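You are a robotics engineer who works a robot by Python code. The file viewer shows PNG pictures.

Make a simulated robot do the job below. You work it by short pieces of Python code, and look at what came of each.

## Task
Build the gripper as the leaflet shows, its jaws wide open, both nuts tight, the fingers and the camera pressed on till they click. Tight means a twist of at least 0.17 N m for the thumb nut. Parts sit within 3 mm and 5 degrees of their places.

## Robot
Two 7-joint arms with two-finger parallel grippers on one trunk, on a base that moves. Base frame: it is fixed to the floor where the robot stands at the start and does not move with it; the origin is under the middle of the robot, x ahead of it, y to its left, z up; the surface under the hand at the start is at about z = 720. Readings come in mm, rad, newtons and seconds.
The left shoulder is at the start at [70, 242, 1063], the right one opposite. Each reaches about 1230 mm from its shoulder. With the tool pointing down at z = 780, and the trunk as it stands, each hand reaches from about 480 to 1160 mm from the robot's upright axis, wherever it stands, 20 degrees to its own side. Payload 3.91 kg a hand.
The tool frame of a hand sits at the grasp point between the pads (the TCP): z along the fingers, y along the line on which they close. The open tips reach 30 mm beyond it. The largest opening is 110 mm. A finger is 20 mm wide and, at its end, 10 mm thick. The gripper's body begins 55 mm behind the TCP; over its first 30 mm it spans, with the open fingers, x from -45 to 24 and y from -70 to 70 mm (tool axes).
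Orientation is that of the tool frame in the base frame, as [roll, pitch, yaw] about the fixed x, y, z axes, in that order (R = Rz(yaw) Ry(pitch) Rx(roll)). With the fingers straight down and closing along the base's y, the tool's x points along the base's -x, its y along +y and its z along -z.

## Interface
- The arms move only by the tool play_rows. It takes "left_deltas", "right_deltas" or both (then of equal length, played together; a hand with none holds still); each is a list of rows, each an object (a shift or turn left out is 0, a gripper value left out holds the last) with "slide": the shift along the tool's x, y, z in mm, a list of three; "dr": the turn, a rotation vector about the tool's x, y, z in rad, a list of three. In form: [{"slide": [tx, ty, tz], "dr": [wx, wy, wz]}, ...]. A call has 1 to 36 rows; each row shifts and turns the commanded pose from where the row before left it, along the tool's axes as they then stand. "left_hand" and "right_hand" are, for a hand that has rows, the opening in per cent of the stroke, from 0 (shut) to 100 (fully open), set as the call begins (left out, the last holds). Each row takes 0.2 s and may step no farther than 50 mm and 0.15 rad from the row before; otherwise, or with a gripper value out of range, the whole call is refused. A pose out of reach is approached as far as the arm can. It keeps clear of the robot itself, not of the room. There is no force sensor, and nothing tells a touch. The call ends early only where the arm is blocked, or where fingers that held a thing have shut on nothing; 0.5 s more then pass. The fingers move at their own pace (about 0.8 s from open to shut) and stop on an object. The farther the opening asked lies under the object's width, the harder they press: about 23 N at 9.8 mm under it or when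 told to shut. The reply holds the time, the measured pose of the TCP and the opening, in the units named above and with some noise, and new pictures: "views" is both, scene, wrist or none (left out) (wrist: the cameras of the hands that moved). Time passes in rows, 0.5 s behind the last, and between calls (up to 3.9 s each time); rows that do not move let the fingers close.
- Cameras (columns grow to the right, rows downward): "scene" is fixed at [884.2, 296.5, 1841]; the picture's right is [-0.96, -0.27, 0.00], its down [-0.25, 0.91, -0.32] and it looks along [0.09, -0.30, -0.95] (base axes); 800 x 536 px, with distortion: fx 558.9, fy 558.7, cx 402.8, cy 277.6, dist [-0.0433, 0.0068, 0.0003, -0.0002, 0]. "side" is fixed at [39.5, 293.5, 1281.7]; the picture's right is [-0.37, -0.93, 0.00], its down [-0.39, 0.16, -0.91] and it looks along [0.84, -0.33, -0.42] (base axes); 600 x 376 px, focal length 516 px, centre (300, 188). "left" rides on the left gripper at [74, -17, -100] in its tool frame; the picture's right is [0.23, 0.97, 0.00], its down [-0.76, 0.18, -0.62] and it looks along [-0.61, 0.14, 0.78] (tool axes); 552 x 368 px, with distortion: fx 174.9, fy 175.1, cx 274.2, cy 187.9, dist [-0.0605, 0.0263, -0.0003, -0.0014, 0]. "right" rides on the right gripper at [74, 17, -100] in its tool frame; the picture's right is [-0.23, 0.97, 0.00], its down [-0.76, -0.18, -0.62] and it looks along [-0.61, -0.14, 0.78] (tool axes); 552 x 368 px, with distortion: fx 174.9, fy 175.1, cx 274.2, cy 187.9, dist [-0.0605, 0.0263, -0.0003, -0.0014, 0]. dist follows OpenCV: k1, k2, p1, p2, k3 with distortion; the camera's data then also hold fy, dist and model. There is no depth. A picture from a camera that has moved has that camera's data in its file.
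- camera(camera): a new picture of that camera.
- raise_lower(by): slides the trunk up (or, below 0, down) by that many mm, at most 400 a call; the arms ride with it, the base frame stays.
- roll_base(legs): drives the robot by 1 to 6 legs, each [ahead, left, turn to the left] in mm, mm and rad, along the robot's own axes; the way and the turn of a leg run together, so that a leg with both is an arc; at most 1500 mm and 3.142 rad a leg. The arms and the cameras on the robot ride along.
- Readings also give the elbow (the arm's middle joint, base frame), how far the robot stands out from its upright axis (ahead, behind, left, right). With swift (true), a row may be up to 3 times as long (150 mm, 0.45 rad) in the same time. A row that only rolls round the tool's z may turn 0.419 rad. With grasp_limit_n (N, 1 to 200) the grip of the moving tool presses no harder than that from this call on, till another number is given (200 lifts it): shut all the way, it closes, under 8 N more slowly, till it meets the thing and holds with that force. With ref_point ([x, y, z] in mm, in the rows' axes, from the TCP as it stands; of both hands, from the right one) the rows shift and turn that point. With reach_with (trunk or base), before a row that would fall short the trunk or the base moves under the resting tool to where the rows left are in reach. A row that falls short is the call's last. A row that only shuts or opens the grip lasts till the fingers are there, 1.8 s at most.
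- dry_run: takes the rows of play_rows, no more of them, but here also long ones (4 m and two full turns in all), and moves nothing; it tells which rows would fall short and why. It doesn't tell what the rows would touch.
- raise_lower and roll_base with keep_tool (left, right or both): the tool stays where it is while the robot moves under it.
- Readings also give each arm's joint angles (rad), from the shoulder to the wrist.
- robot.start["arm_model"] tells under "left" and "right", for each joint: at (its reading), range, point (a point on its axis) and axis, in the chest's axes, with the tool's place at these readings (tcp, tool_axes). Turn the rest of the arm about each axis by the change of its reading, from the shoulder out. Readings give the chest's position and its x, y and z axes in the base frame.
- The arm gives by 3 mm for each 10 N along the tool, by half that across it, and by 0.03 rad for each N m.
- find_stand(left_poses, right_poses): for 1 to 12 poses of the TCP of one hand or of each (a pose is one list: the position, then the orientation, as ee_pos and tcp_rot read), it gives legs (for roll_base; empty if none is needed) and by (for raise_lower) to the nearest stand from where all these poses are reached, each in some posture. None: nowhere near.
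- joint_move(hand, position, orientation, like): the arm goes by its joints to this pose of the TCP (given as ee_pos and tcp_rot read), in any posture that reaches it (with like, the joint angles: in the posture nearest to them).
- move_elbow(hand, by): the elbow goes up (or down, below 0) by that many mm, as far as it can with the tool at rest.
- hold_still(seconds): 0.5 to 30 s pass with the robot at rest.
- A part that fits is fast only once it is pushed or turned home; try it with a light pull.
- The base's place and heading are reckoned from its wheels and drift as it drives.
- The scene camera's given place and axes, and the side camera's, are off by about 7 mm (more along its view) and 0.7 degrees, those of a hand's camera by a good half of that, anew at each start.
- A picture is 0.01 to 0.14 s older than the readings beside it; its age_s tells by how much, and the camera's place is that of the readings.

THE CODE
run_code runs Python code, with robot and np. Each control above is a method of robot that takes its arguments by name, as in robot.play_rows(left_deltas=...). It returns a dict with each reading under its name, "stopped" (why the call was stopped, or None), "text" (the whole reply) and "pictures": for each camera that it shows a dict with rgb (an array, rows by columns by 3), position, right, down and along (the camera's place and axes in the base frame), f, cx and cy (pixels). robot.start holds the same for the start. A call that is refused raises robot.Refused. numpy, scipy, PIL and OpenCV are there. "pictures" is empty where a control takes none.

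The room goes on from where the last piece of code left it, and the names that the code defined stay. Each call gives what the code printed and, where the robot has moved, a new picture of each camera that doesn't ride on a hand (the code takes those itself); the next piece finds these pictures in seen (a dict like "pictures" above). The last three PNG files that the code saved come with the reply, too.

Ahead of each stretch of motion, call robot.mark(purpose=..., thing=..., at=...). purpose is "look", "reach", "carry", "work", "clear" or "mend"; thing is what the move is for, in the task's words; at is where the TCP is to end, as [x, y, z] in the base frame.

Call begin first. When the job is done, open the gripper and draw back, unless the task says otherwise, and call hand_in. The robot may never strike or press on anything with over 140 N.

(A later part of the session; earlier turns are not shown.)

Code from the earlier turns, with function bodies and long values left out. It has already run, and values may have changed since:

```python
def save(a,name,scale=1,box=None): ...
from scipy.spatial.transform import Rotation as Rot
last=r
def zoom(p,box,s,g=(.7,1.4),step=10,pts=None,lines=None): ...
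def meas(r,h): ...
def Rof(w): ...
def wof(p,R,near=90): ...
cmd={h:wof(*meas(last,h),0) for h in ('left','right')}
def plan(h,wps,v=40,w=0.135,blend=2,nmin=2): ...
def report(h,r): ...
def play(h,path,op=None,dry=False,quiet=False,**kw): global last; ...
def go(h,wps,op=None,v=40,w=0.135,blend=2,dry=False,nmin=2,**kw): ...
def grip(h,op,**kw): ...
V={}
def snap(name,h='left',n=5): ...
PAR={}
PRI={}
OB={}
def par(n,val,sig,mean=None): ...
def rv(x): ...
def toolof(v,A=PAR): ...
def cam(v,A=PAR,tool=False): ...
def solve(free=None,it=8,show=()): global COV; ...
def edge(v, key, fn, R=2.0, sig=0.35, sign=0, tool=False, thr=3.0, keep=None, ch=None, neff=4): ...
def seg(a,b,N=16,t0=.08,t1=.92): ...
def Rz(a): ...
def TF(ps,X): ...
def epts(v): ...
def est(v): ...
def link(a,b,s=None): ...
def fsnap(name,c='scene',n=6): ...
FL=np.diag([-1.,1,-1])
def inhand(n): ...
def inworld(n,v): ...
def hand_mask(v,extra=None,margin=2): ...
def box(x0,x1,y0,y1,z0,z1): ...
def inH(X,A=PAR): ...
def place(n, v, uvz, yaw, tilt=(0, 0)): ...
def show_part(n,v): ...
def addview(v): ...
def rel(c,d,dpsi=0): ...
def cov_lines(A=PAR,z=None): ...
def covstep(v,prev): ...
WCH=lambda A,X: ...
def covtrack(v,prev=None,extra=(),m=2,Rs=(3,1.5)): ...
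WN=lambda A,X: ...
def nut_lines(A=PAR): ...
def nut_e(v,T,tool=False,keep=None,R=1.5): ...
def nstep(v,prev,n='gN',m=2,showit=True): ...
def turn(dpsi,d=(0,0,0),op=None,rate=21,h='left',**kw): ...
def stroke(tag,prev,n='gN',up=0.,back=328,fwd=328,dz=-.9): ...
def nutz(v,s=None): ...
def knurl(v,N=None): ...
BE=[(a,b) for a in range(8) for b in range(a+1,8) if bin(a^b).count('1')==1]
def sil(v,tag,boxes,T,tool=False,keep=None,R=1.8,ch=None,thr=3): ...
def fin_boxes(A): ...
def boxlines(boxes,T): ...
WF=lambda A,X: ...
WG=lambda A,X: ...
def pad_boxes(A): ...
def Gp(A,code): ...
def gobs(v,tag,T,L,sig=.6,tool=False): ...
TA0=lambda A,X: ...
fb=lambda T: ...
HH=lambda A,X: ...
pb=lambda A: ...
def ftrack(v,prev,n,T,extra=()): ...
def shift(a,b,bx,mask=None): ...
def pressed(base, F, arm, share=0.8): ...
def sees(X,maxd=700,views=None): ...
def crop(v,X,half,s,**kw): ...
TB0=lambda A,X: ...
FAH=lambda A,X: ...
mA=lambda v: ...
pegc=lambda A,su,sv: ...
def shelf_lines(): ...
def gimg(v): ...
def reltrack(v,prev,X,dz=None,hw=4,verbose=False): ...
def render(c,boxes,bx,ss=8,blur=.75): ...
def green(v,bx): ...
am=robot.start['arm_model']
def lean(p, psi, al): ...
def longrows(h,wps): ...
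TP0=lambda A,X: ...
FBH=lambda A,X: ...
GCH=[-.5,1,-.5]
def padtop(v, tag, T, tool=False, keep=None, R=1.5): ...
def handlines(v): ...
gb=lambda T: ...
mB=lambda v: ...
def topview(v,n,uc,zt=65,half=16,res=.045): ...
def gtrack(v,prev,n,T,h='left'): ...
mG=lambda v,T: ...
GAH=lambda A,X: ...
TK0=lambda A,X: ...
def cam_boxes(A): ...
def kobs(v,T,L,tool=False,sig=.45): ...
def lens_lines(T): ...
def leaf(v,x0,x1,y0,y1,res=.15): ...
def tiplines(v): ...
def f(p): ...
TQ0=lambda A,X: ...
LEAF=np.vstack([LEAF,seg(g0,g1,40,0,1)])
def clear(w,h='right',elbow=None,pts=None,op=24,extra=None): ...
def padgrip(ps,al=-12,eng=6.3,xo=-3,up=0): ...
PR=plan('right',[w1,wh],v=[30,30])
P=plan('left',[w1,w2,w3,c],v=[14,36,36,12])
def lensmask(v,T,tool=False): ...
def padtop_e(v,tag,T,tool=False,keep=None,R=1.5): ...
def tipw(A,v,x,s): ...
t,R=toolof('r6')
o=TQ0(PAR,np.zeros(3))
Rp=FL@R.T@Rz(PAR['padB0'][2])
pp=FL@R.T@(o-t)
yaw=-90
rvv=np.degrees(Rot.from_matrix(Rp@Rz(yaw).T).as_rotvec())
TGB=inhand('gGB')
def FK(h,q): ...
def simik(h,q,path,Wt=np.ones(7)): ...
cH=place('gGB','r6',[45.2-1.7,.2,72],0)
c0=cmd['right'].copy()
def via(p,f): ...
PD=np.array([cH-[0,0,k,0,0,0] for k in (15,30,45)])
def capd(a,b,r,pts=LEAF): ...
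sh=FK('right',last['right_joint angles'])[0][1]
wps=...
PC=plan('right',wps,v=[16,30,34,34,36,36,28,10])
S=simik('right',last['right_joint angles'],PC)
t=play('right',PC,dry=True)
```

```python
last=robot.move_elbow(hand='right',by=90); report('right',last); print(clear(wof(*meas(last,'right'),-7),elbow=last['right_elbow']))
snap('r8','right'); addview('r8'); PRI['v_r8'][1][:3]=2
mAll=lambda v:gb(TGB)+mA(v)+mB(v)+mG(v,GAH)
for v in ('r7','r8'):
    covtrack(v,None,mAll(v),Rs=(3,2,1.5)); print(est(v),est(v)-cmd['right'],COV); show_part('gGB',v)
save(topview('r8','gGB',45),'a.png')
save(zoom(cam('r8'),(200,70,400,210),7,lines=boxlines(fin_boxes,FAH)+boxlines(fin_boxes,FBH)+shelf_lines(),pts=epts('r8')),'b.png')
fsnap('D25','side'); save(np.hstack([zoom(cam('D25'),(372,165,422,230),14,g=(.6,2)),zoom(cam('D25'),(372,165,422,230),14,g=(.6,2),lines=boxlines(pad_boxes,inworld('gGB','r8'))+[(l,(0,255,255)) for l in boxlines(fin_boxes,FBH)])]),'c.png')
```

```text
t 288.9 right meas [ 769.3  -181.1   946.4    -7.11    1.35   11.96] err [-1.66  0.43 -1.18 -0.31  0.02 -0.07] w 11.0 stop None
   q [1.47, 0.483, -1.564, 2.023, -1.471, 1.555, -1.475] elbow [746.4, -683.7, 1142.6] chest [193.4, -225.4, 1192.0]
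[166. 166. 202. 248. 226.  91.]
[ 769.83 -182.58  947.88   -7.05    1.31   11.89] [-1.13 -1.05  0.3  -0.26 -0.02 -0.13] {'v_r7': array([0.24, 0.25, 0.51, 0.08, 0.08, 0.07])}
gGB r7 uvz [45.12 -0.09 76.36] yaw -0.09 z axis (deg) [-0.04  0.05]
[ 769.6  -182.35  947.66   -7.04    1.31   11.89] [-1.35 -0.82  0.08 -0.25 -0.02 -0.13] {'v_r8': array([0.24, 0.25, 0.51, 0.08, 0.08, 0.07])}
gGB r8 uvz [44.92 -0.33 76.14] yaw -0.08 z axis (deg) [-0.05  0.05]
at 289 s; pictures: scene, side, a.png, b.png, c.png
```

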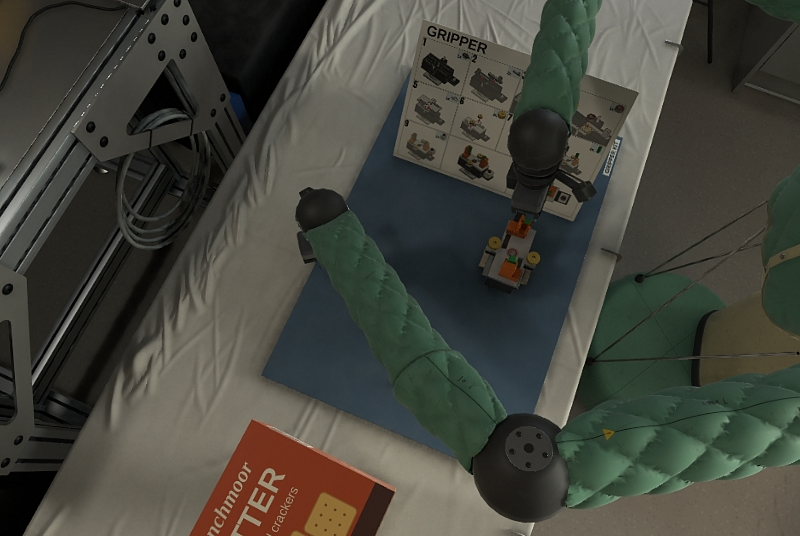

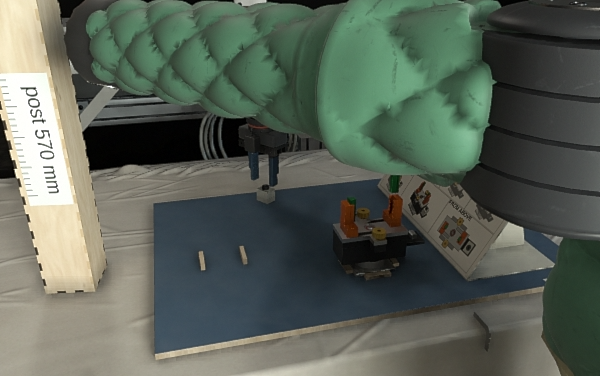

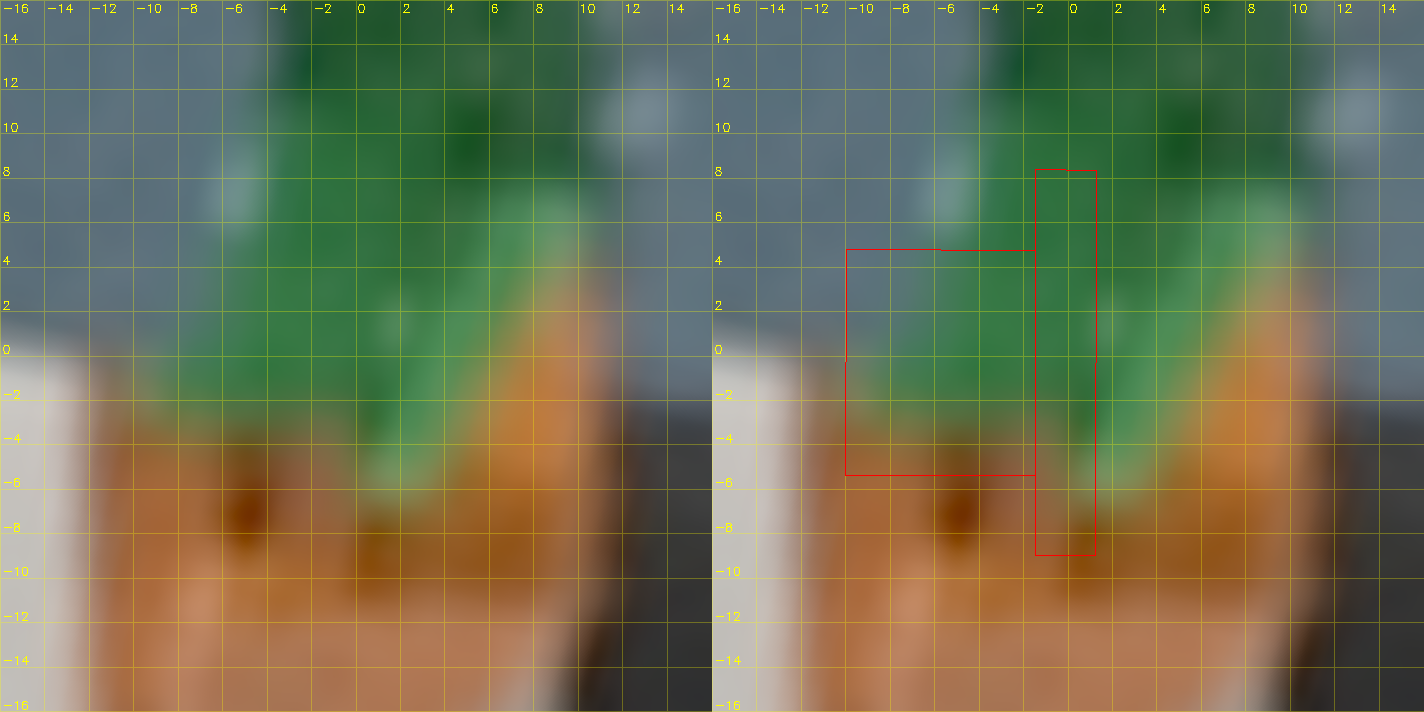

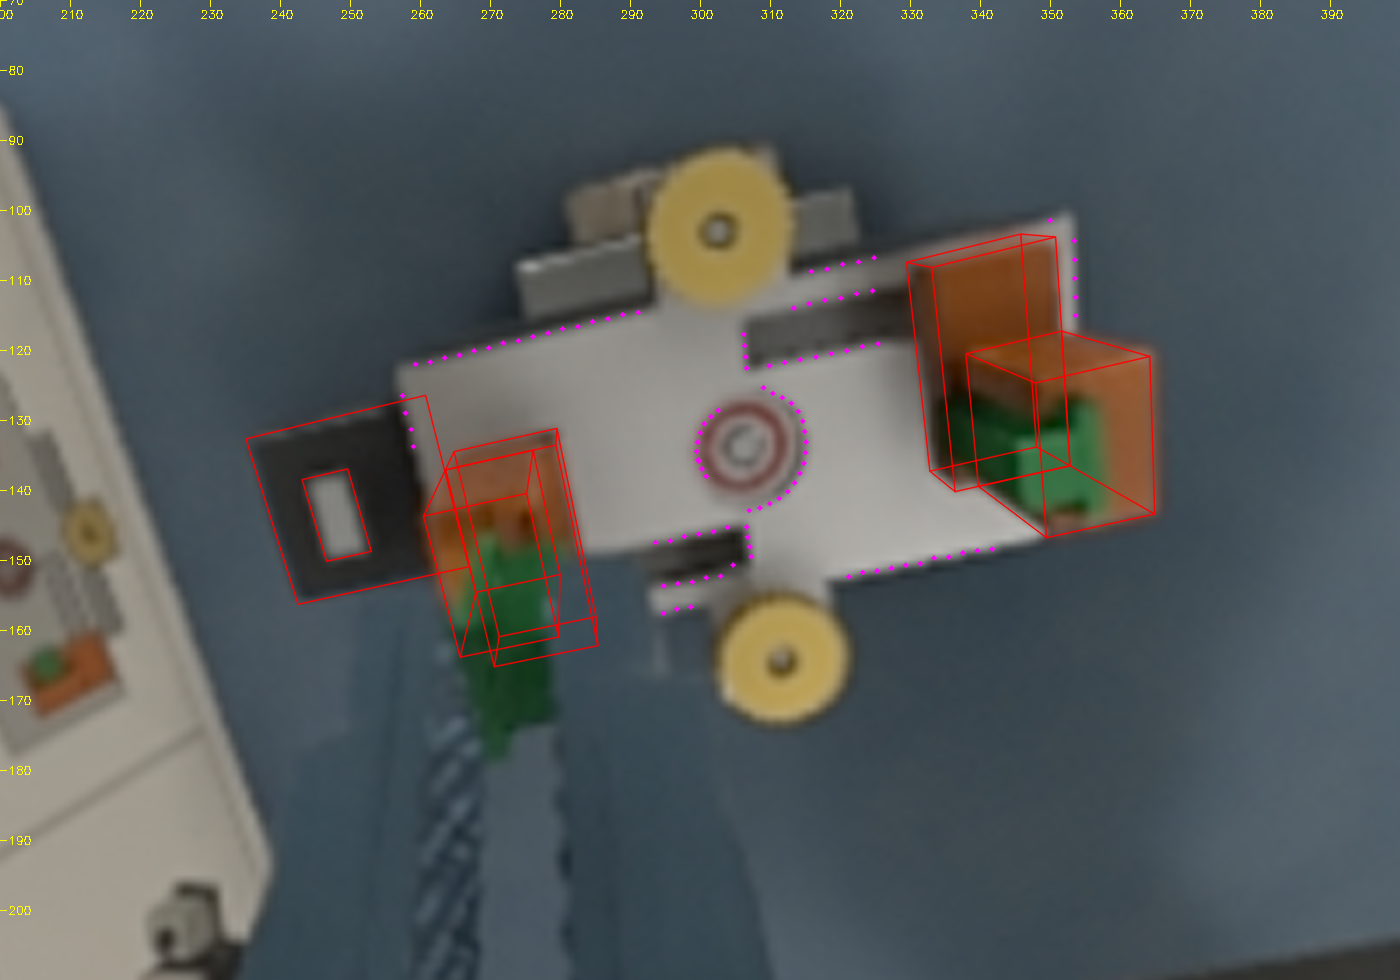

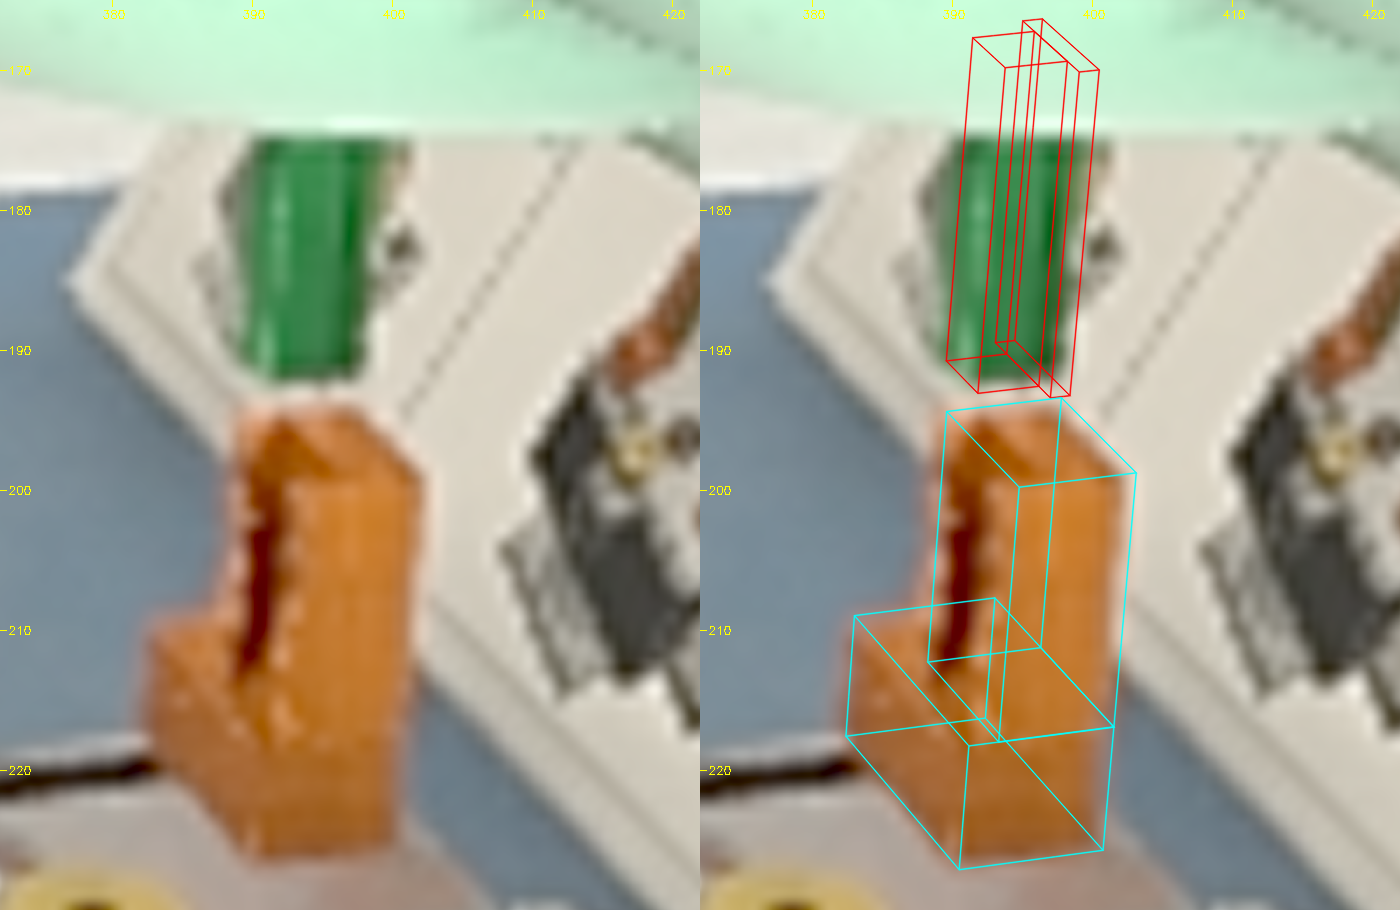

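```python
c1=place('gGB','r8',[43.3,.2,69],0); c2=place('gGB','r8',[43.3,.2,63.8],0); print(cmd['right'],c1,c2)
go('right',[c1,c2],v=[3.5,2.2])
def rtrack(v,prev):
    snap(v,'right'); addview(v); PRI['v_'+v][1][:3]=2; covtrack(v,prev,mAll(v),Rs=(3,1.5)); print(est(v),est(v)-cmd['right']); show_part('gGB',v); print('in hand',shift('r8',v,(266,165,281,182)),clear(est(v),elbow=last['right_elbow']))
    fsnap('D'+v,'side'); save(np.hstack([zoom(cam('D'+v),(372,170,422,230),12,g=(.6,2)),zoom(cam('D'+v),(372,170,422,230),12,g=(.6,2),lines=boxlines(pad_boxes,inworld('gGB',v)))]),'c.png')
rtrack('r9','r8')
save(topview('r9','gGB',45),'a.png')
```

```text
[ 770.96 -181.53  947.58   -6.79    1.33   12.02] [ 771.61 -180.03  940.45   -6.71    1.35   11.97] [ 771.61 -180.03  935.25   -6.71    1.35   11.97]
t 290.6 right meas [ 770.3  -181.9   935.3    -6.47    1.16   12.04] err [-1.31 -1.87  0.05  0.24 -0.19  0.06] w 11.0 stop None
   q [1.456, 0.48, -1.571, 2.016, -1.487, 1.552, -1.487] elbow [746.3, -683.7, 1136.0] chest [193.6, -225.5, 1192.0]
[ 771.37 -181.19  935.7    -6.47    1.16   12.04] [-0.23 -1.16  0.45  0.24 -0.19  0.07]
gGB r9 uvz [43.63  1.18 64.19] yaw 0.48 z axis (deg) [-0.09  0.18]
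in hand (array([-0.01,  0.02,  1.03, -0.73]), np.float64(0.35)) [161. 162. 197. 243. 221.  82.]
at 291 s; pictures: scene, side, c.png, a.png
```

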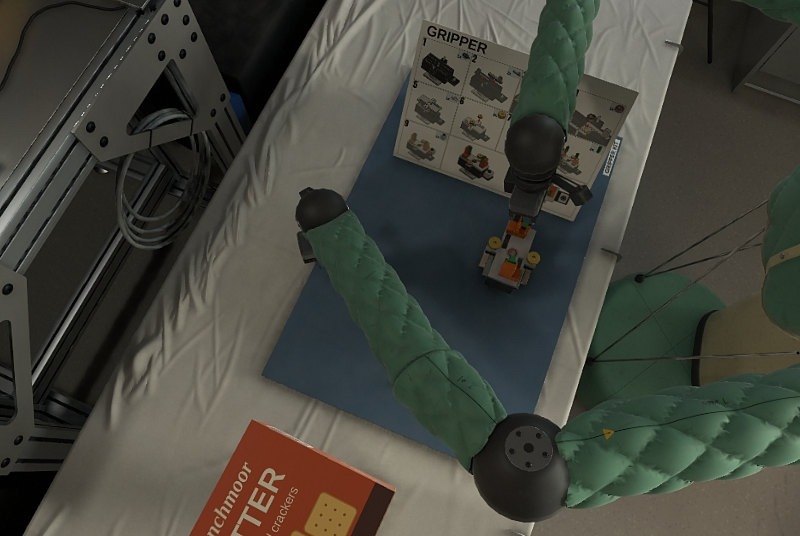

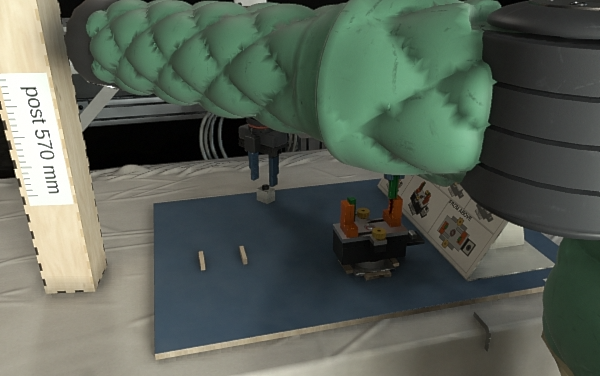

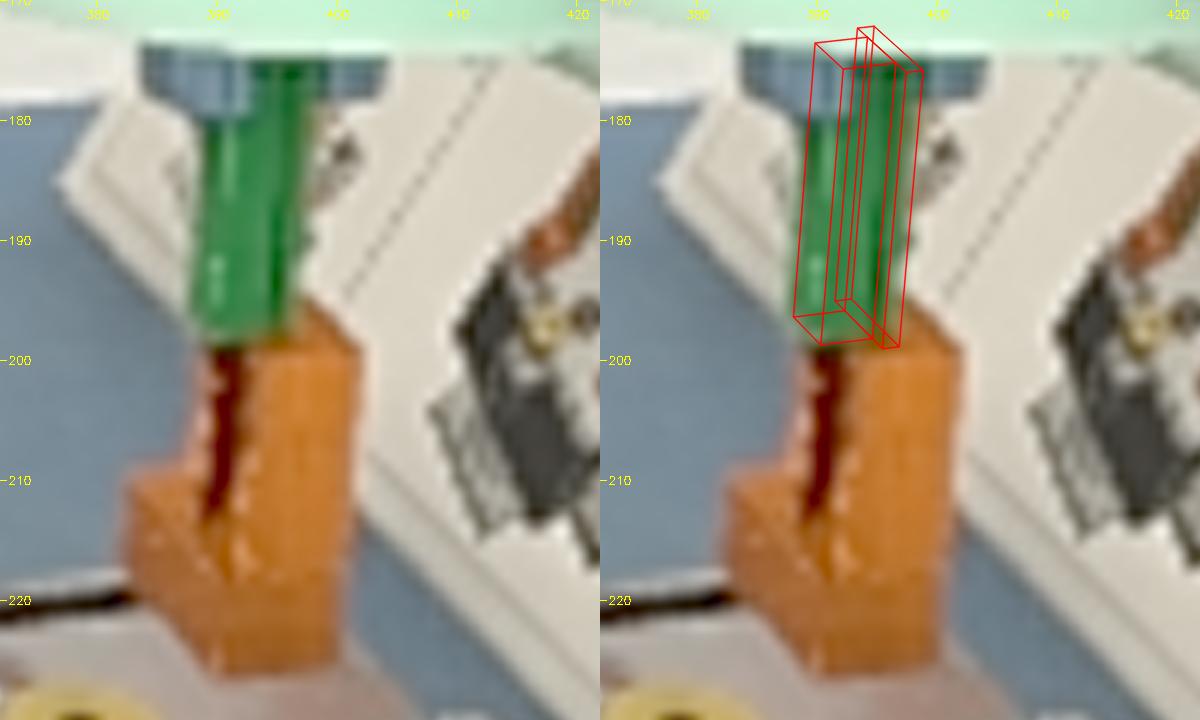

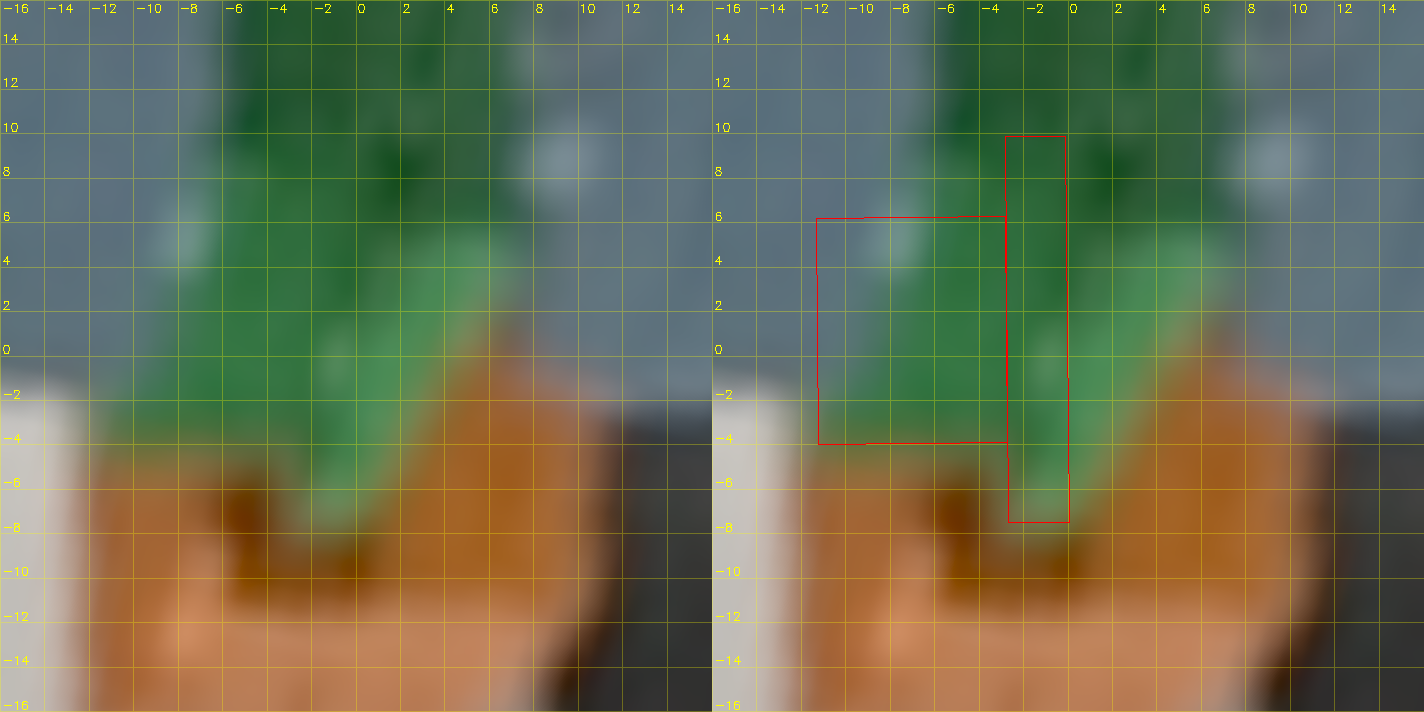

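```python
c1=rel(cmd['right'],[-.1,-.6,-.3],-.25); c2=rel(c1,[0,0,-4])
go('right',[c1,c2],v=[.7,1.5],blend=1)
rtrack('r10','r9')
save(topview('r10','gGB',45),'a.png')
```

```text
t 292.1 right meas [ 770.2  -179.4   930.8    -7.2     1.25   11.97] err [-0.82  0.46 -0.15 -0.24 -0.1  -0.  ] w 11.0 stop None
   q [1.452, 0.478, -1.574, 2.014, -1.492, 1.548, -1.477] elbow [746.3, -683.4, 1134.4] chest [193.6, -225.6, 1192.0]
[ 770.2  -180.29  932.26   -7.12    1.22   12.03] [-0.82 -0.44  1.31 -0.16 -0.13  0.06]
gGB r10 uvz [42.94 -0.15 60.75] yaw -0.17 z axis (deg) [-0.17  0.18]
in hand (array([-0.01,  0.07,  1.  , -1.32]), np.float64(0.76)) [160. 160. 196. 242. 220.  80.]
at 292 s; pictures: scene, side, c.png, a.png
```

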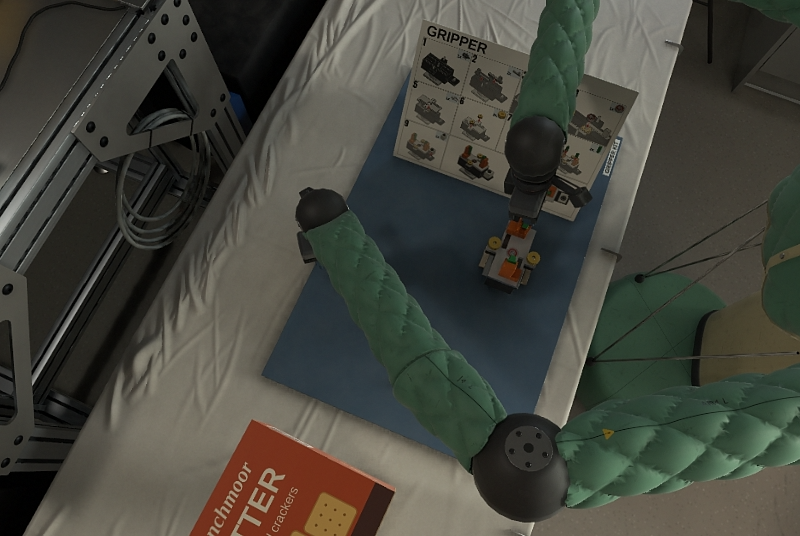

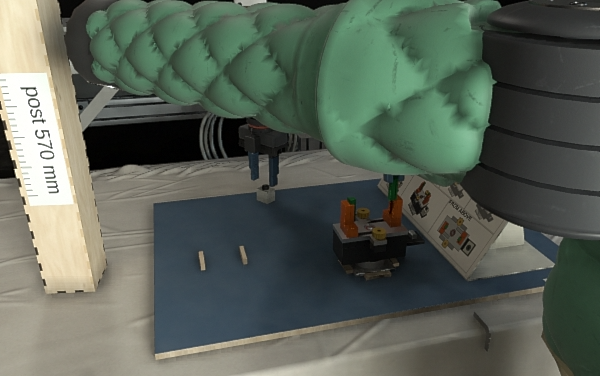

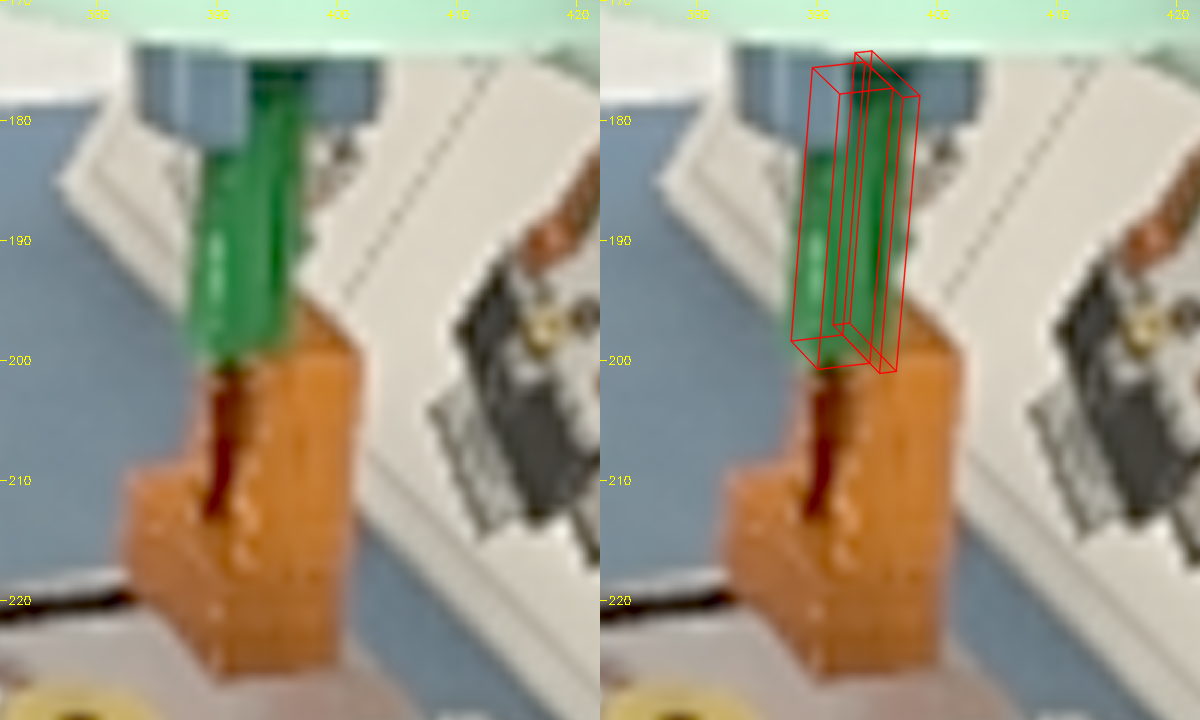

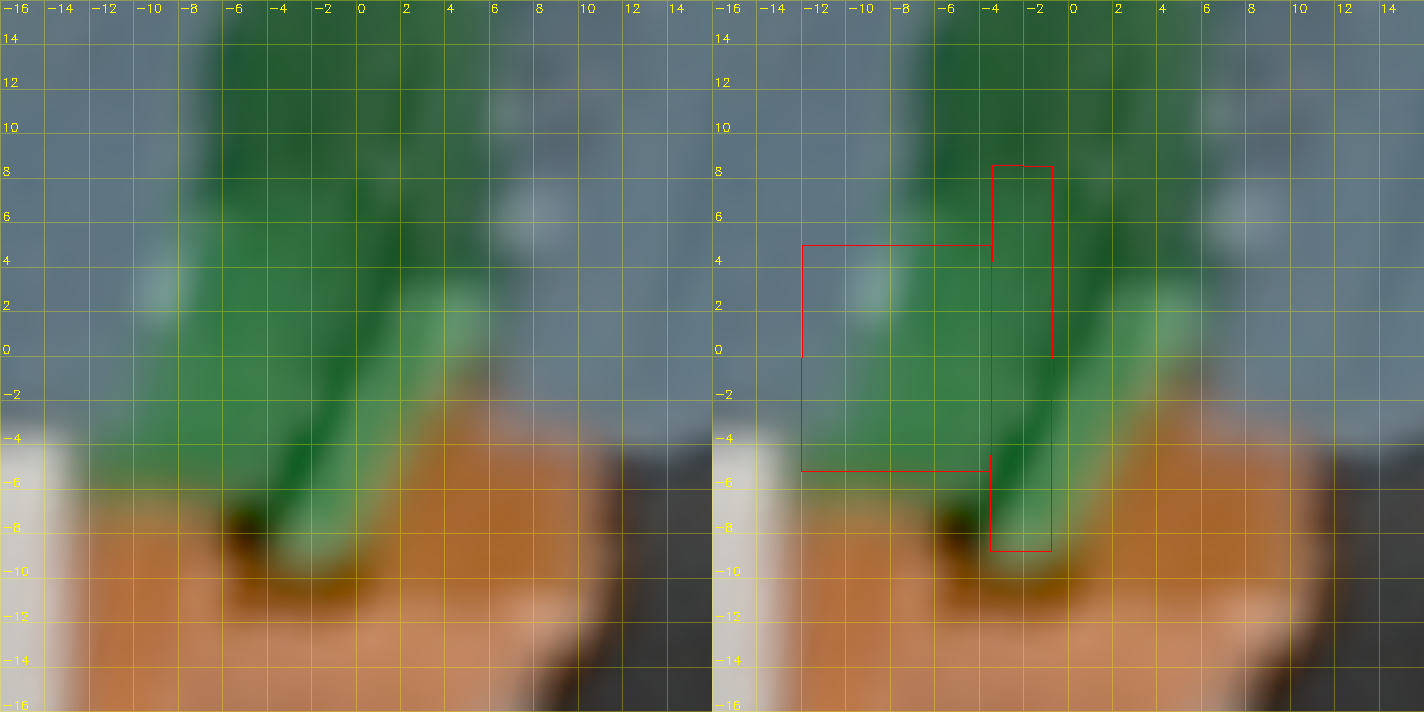

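```python
c1=rel(cmd['right'],[.4,.4,-.5]); c2=rel(c1,[0,0,-4])
go('right',[c1,c2],v=[.8,2],blend=1)
rtrack('r11','r10')
t,R=toolof('r11'); tips=np.array([[x,-5.5,30] for x in (-9.7,9.7)])@R.T+t; print('tip corners',inH(tips))
```

```text
t 293.2 right meas [ 770.   -180.8   926.6    -7.07    1.18   12.04] err [-1.37 -0.5   0.15 -0.11 -0.17  0.07] w 11.0 stop None
   q [1.447, 0.478, -1.578, 2.014, -1.499, 1.543, -1.48] elbow [748.2, -681.5, 1130.1] chest [193.6, -225.5, 1192.0]
[ 770.37 -180.82  927.15   -7.06    1.2    12.04] [-1.   -0.52  0.7  -0.1  -0.15  0.07]
gGB r11 uvz [43.46  0.08 55.65] yaw -0.11 z axis (deg) [-0.17  0.18]
in hand (array([-0.01,  0.02,  1.02, -0.93]), np.float64(0.74)) [157. 158. 193. 239. 217.  75.]
tip corners [[ 44.31   6.36  93.06]
 [ 44.24 -12.61  97.12]]
at 293 s; pictures: scene, side, c.png
```

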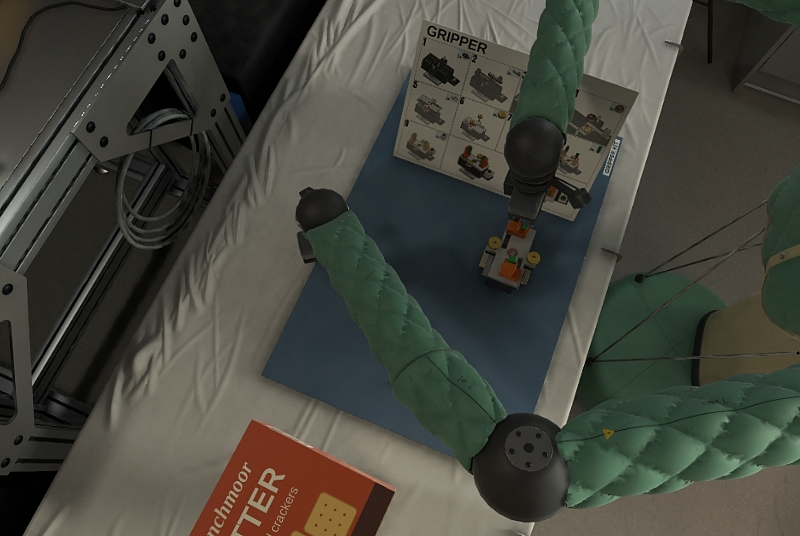

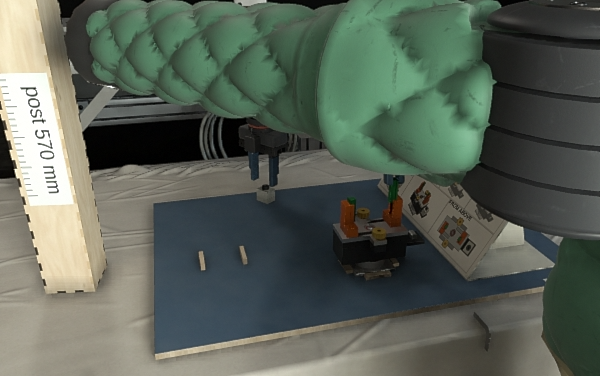

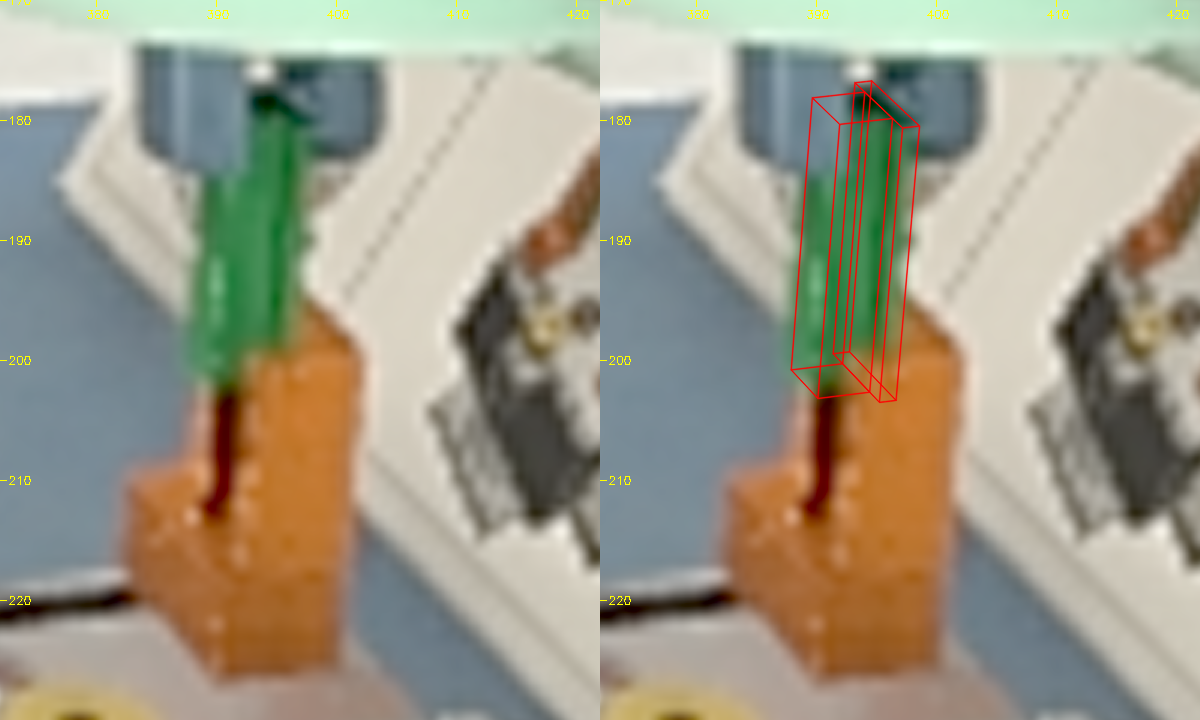

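```python
go('right',[rel(cmd['right'],[.2,.1,-27.8])],v=6)
rtrack('r12','r11')
assert abs(est('r12')[2]-est('r11')[2]+27.8)<2
c=cmd['right'].copy(); robot.mark(purpose='clear',thing='second pad',at=[940.,-570.,1110.])
play('right',np.array([c+[0,0,.3,0,0,0]]*2),24)
par('padBH',[43.5,.1,27.6,0,0,0],[.6,.4,3,1,.5,.5]); GBH=lambda A,X:TF(A['H'],TF(A['padBH'],X))
snap('r13','right'); addview('r13'); PRI['v_r13'][1][:3]=2; covtrack('r13','r12',mAll('r13'))
save(np.hstack([zoom(cam('r13'),(240,120,310,195),10,g=(.6,2),lines=boxlines(pad_boxes,GBH)),zoom(cam('r13'),(240,120,310,195),10,g=(.6,2))]),'a.png')
fsnap('D26','side'); save(np.hstack([zoom(cam('D26'),(335,180,415,245),9,g=(.6,2)),zoom(cam('D26'),(335,180,415,245),9,g=(.6,2),lines=boxlines(pad_boxes,GBH)+boxlines(pad_boxes,GAH))]),'b.png')
```

```text
t 295.0 right meas [ 770.7  -181.    898.6    -7.13    1.2    12.09] err [-0.75 -0.49 -0.05 -0.17 -0.15  0.12] w 11.0 stop None
   q [1.417, 0.48, -1.599, 2.004, -1.538, 1.524, -1.491] elbow [743.0, -680.4, 1114.7] chest [193.6, -225.5, 1192.0]
[ 770.93 -181.73  899.77   -7.04    1.17   12.08] [-0.52 -1.22  1.12 -0.08 -0.18  0.11]
gGB r12 uvz [44.33  0.7  28.27] yaw -0.08 z axis (deg) [-0.2   0.22]
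in hand (array([-0.02,  0.01,  1.05, -1.26]), np.float64(2.47)) [142. 143. 179. 225. 203.  54.]
t 295.7 right meas [ 771.5  -181.    900.5    -7.13    1.2    12.09] err [ 0.05 -0.49  1.55 -0.17 -0.15  0.12] w 24.1 stop None
   q [1.417, 0.478, -1.599, 2.004, -1.536, 1.525, -1.491] elbow [743.0, -680.4, 1114.7] chest [193.6, -225.6, 1192.0]
at 296 s; pictures: scene, side, c.png, a.png, b.png
```

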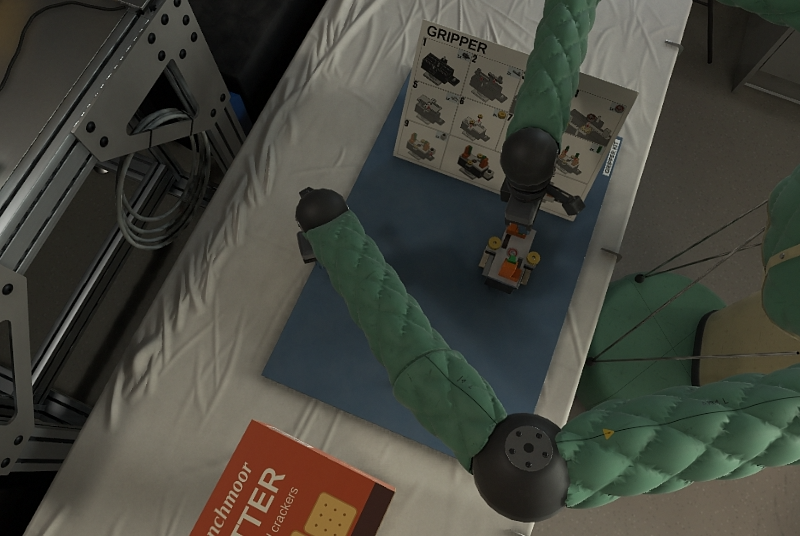

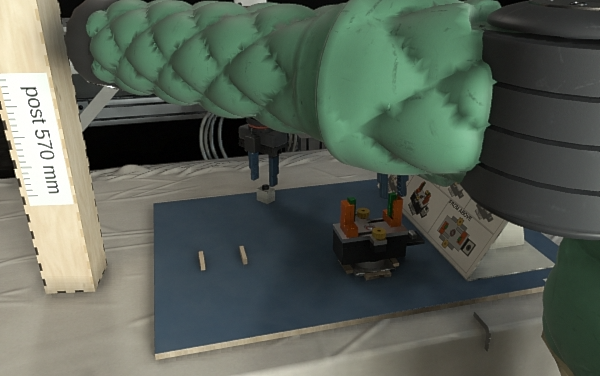

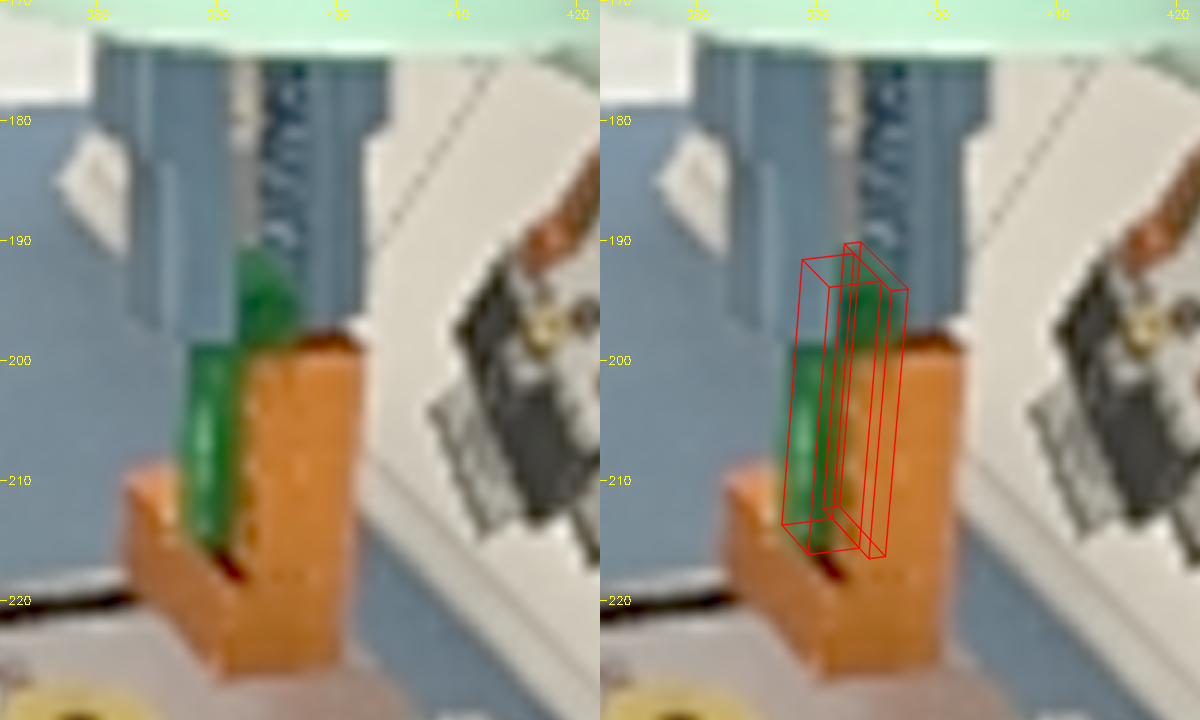

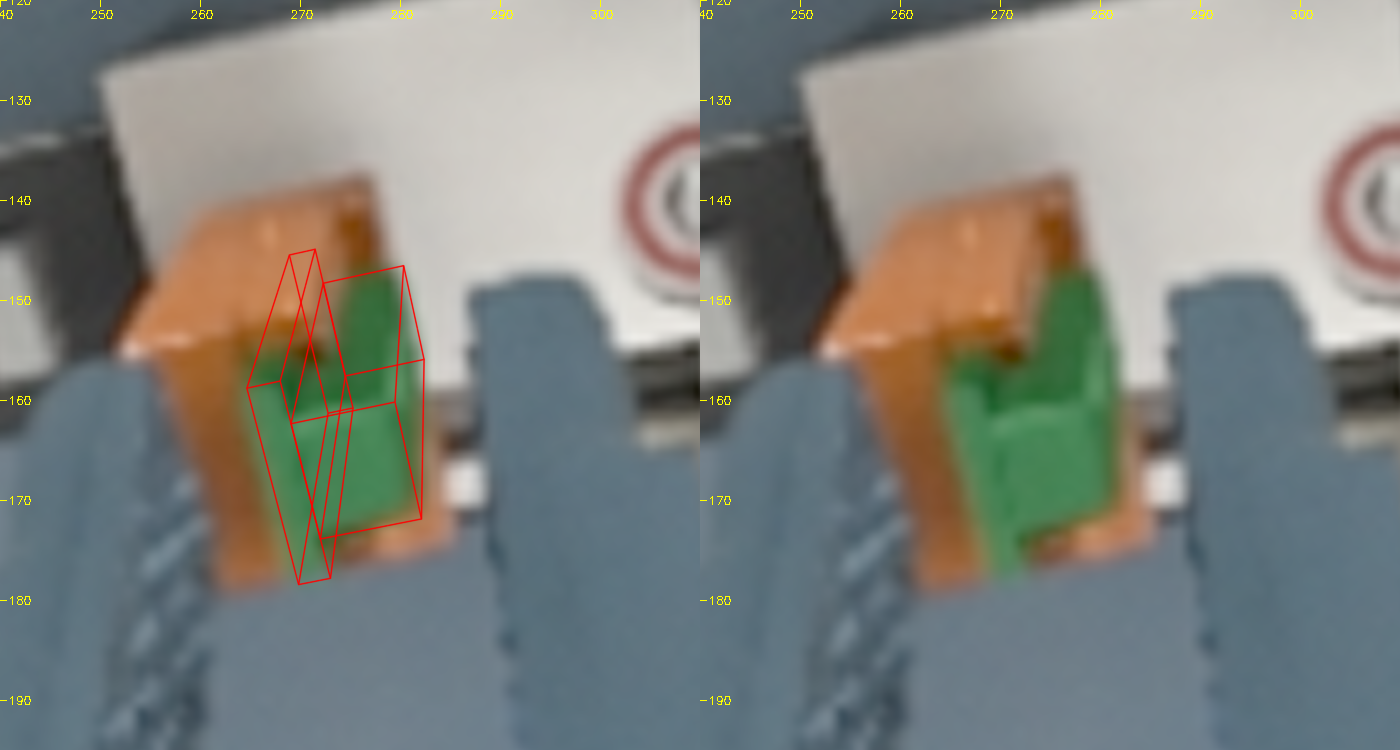

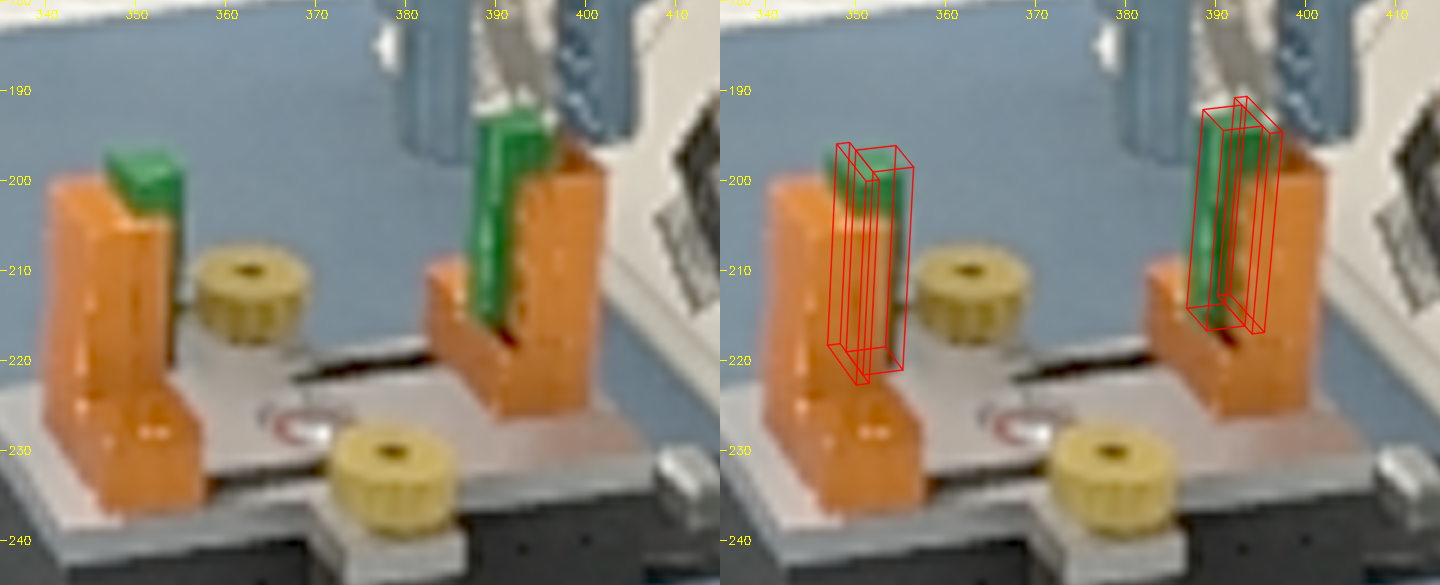

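```python
c0=cmd['right'].copy()
wps=[c0+[0,0,35,0,0,0],lean([820,-300,1075],-7,-7),lean([900,-480,1115],-7,-2),lean([940,-570,1120],-7,0)]
PB=plan('right',wps,v=[16,36,38,36]); S=simik('right',last['right_joint angles'],PB)
mc=np.min([clear(w,elbow=e) for w,(q,e) in zip(PB,S)],0); print(mc); assert mc.min()>45
t=play('right',PB,dry=True); assert 'every row' in t
play('right',PB)
fsnap('S9','scene'); fsnap('D27','side')
save(np.hstack([zoom(cam('S9'),(475,200,550,300),9,g=(.6,2)),zoom(cam('D27'),(325,180,410,280),9,g=(.6,2))]),'b.png')
snap('k2'); addview('k2'); link('k1','k2',.7); PAR['v_k2'][:3]=toolof('k1')[0]-V['k2']['t0']
PAR['lens'][2]=8.6
def cam_e(v,T,tool=False,R=1.5,extra=()):
    hm=hand_mask(v,lensmask(v,T,tool)+list(extra),1); sil(v,'cam',cam_boxes,T,tool=tool,keep=hm,R=R)
    edge(v,('cam','top'),lambda A:T(A,seg(A['kd']*[-1,-1,1],A['kd']*[-1,1,1],12,.1,.9)),R=R,tool=tool,keep=hm,neff=5,thr=3)
for R_ in (3,1.5):
    for v in ('k1','k2'): cam_e(v,TK0,R=R_)
    solve(free=['v_k1','v_k2','cam0','kd'],it=4)
print(est('k2'),est('k2')-cmd['left'],PAR['cam0'],PAR['kd'])
save(np.hstack([zoom(cam('k2'),(240,110,320,180),9,lines=boxlines(cam_boxes,TK0)+lens_lines(TK0),pts=epts('k2')),zoom(cam('k2'),(240,110,320,180),9)]),'a.png')
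t,R=toolof('k2'); Lb=[seg(B[a],B[b],4,0,1)@R.T+t for B in [box(-24,24,-70,70,-85,-55),box(-45,-24,-30,30,-85,-55)] for a,b in BE]
t,R=toolof('h1'); Lh=[seg(B[a],B[b],4,0,1)@R.T+t for B in [box(-24,24,-70,70,-85,-55),box(-45,-24,-30,30,-85,-55)] for a,b in BE]
save(np.hstack([zoom(cam('D27'),(230,110,305,210),9,g=(.5,2.2),lines=Lb),zoom(cam('D3'),(180,200,255,300),9,g=(.5,2.2),lines=Lh)]),'c.png')
```

```text
[ 77. 144. 180. 200. 205.  55.]
18 every row is in reach
t 300.4 right meas [ 937.3  -569.6  1121.2    -6.85   -0.27   -0.08] err [-2.7   0.4   1.2   0.15 -0.27 -0.08] w 24.1 stop None
   q [1.665, 1.014, -1.445, 1.836, -1.48, 1.749, -2.183] elbow [570.3, -907.5, 1226.2] chest [193.4, -229.6, 1189.9]
[1106.11  -42.03  810.46  119.81    0.1    -0.05] [ 1.56 -0.86 -2.02 -0.06  0.24  0.01] [1105.26  -42.82  119.59] [13.52 17.69 30.42]
at 300 s; pictures: scene, side, b.png, a.png, c.png
```

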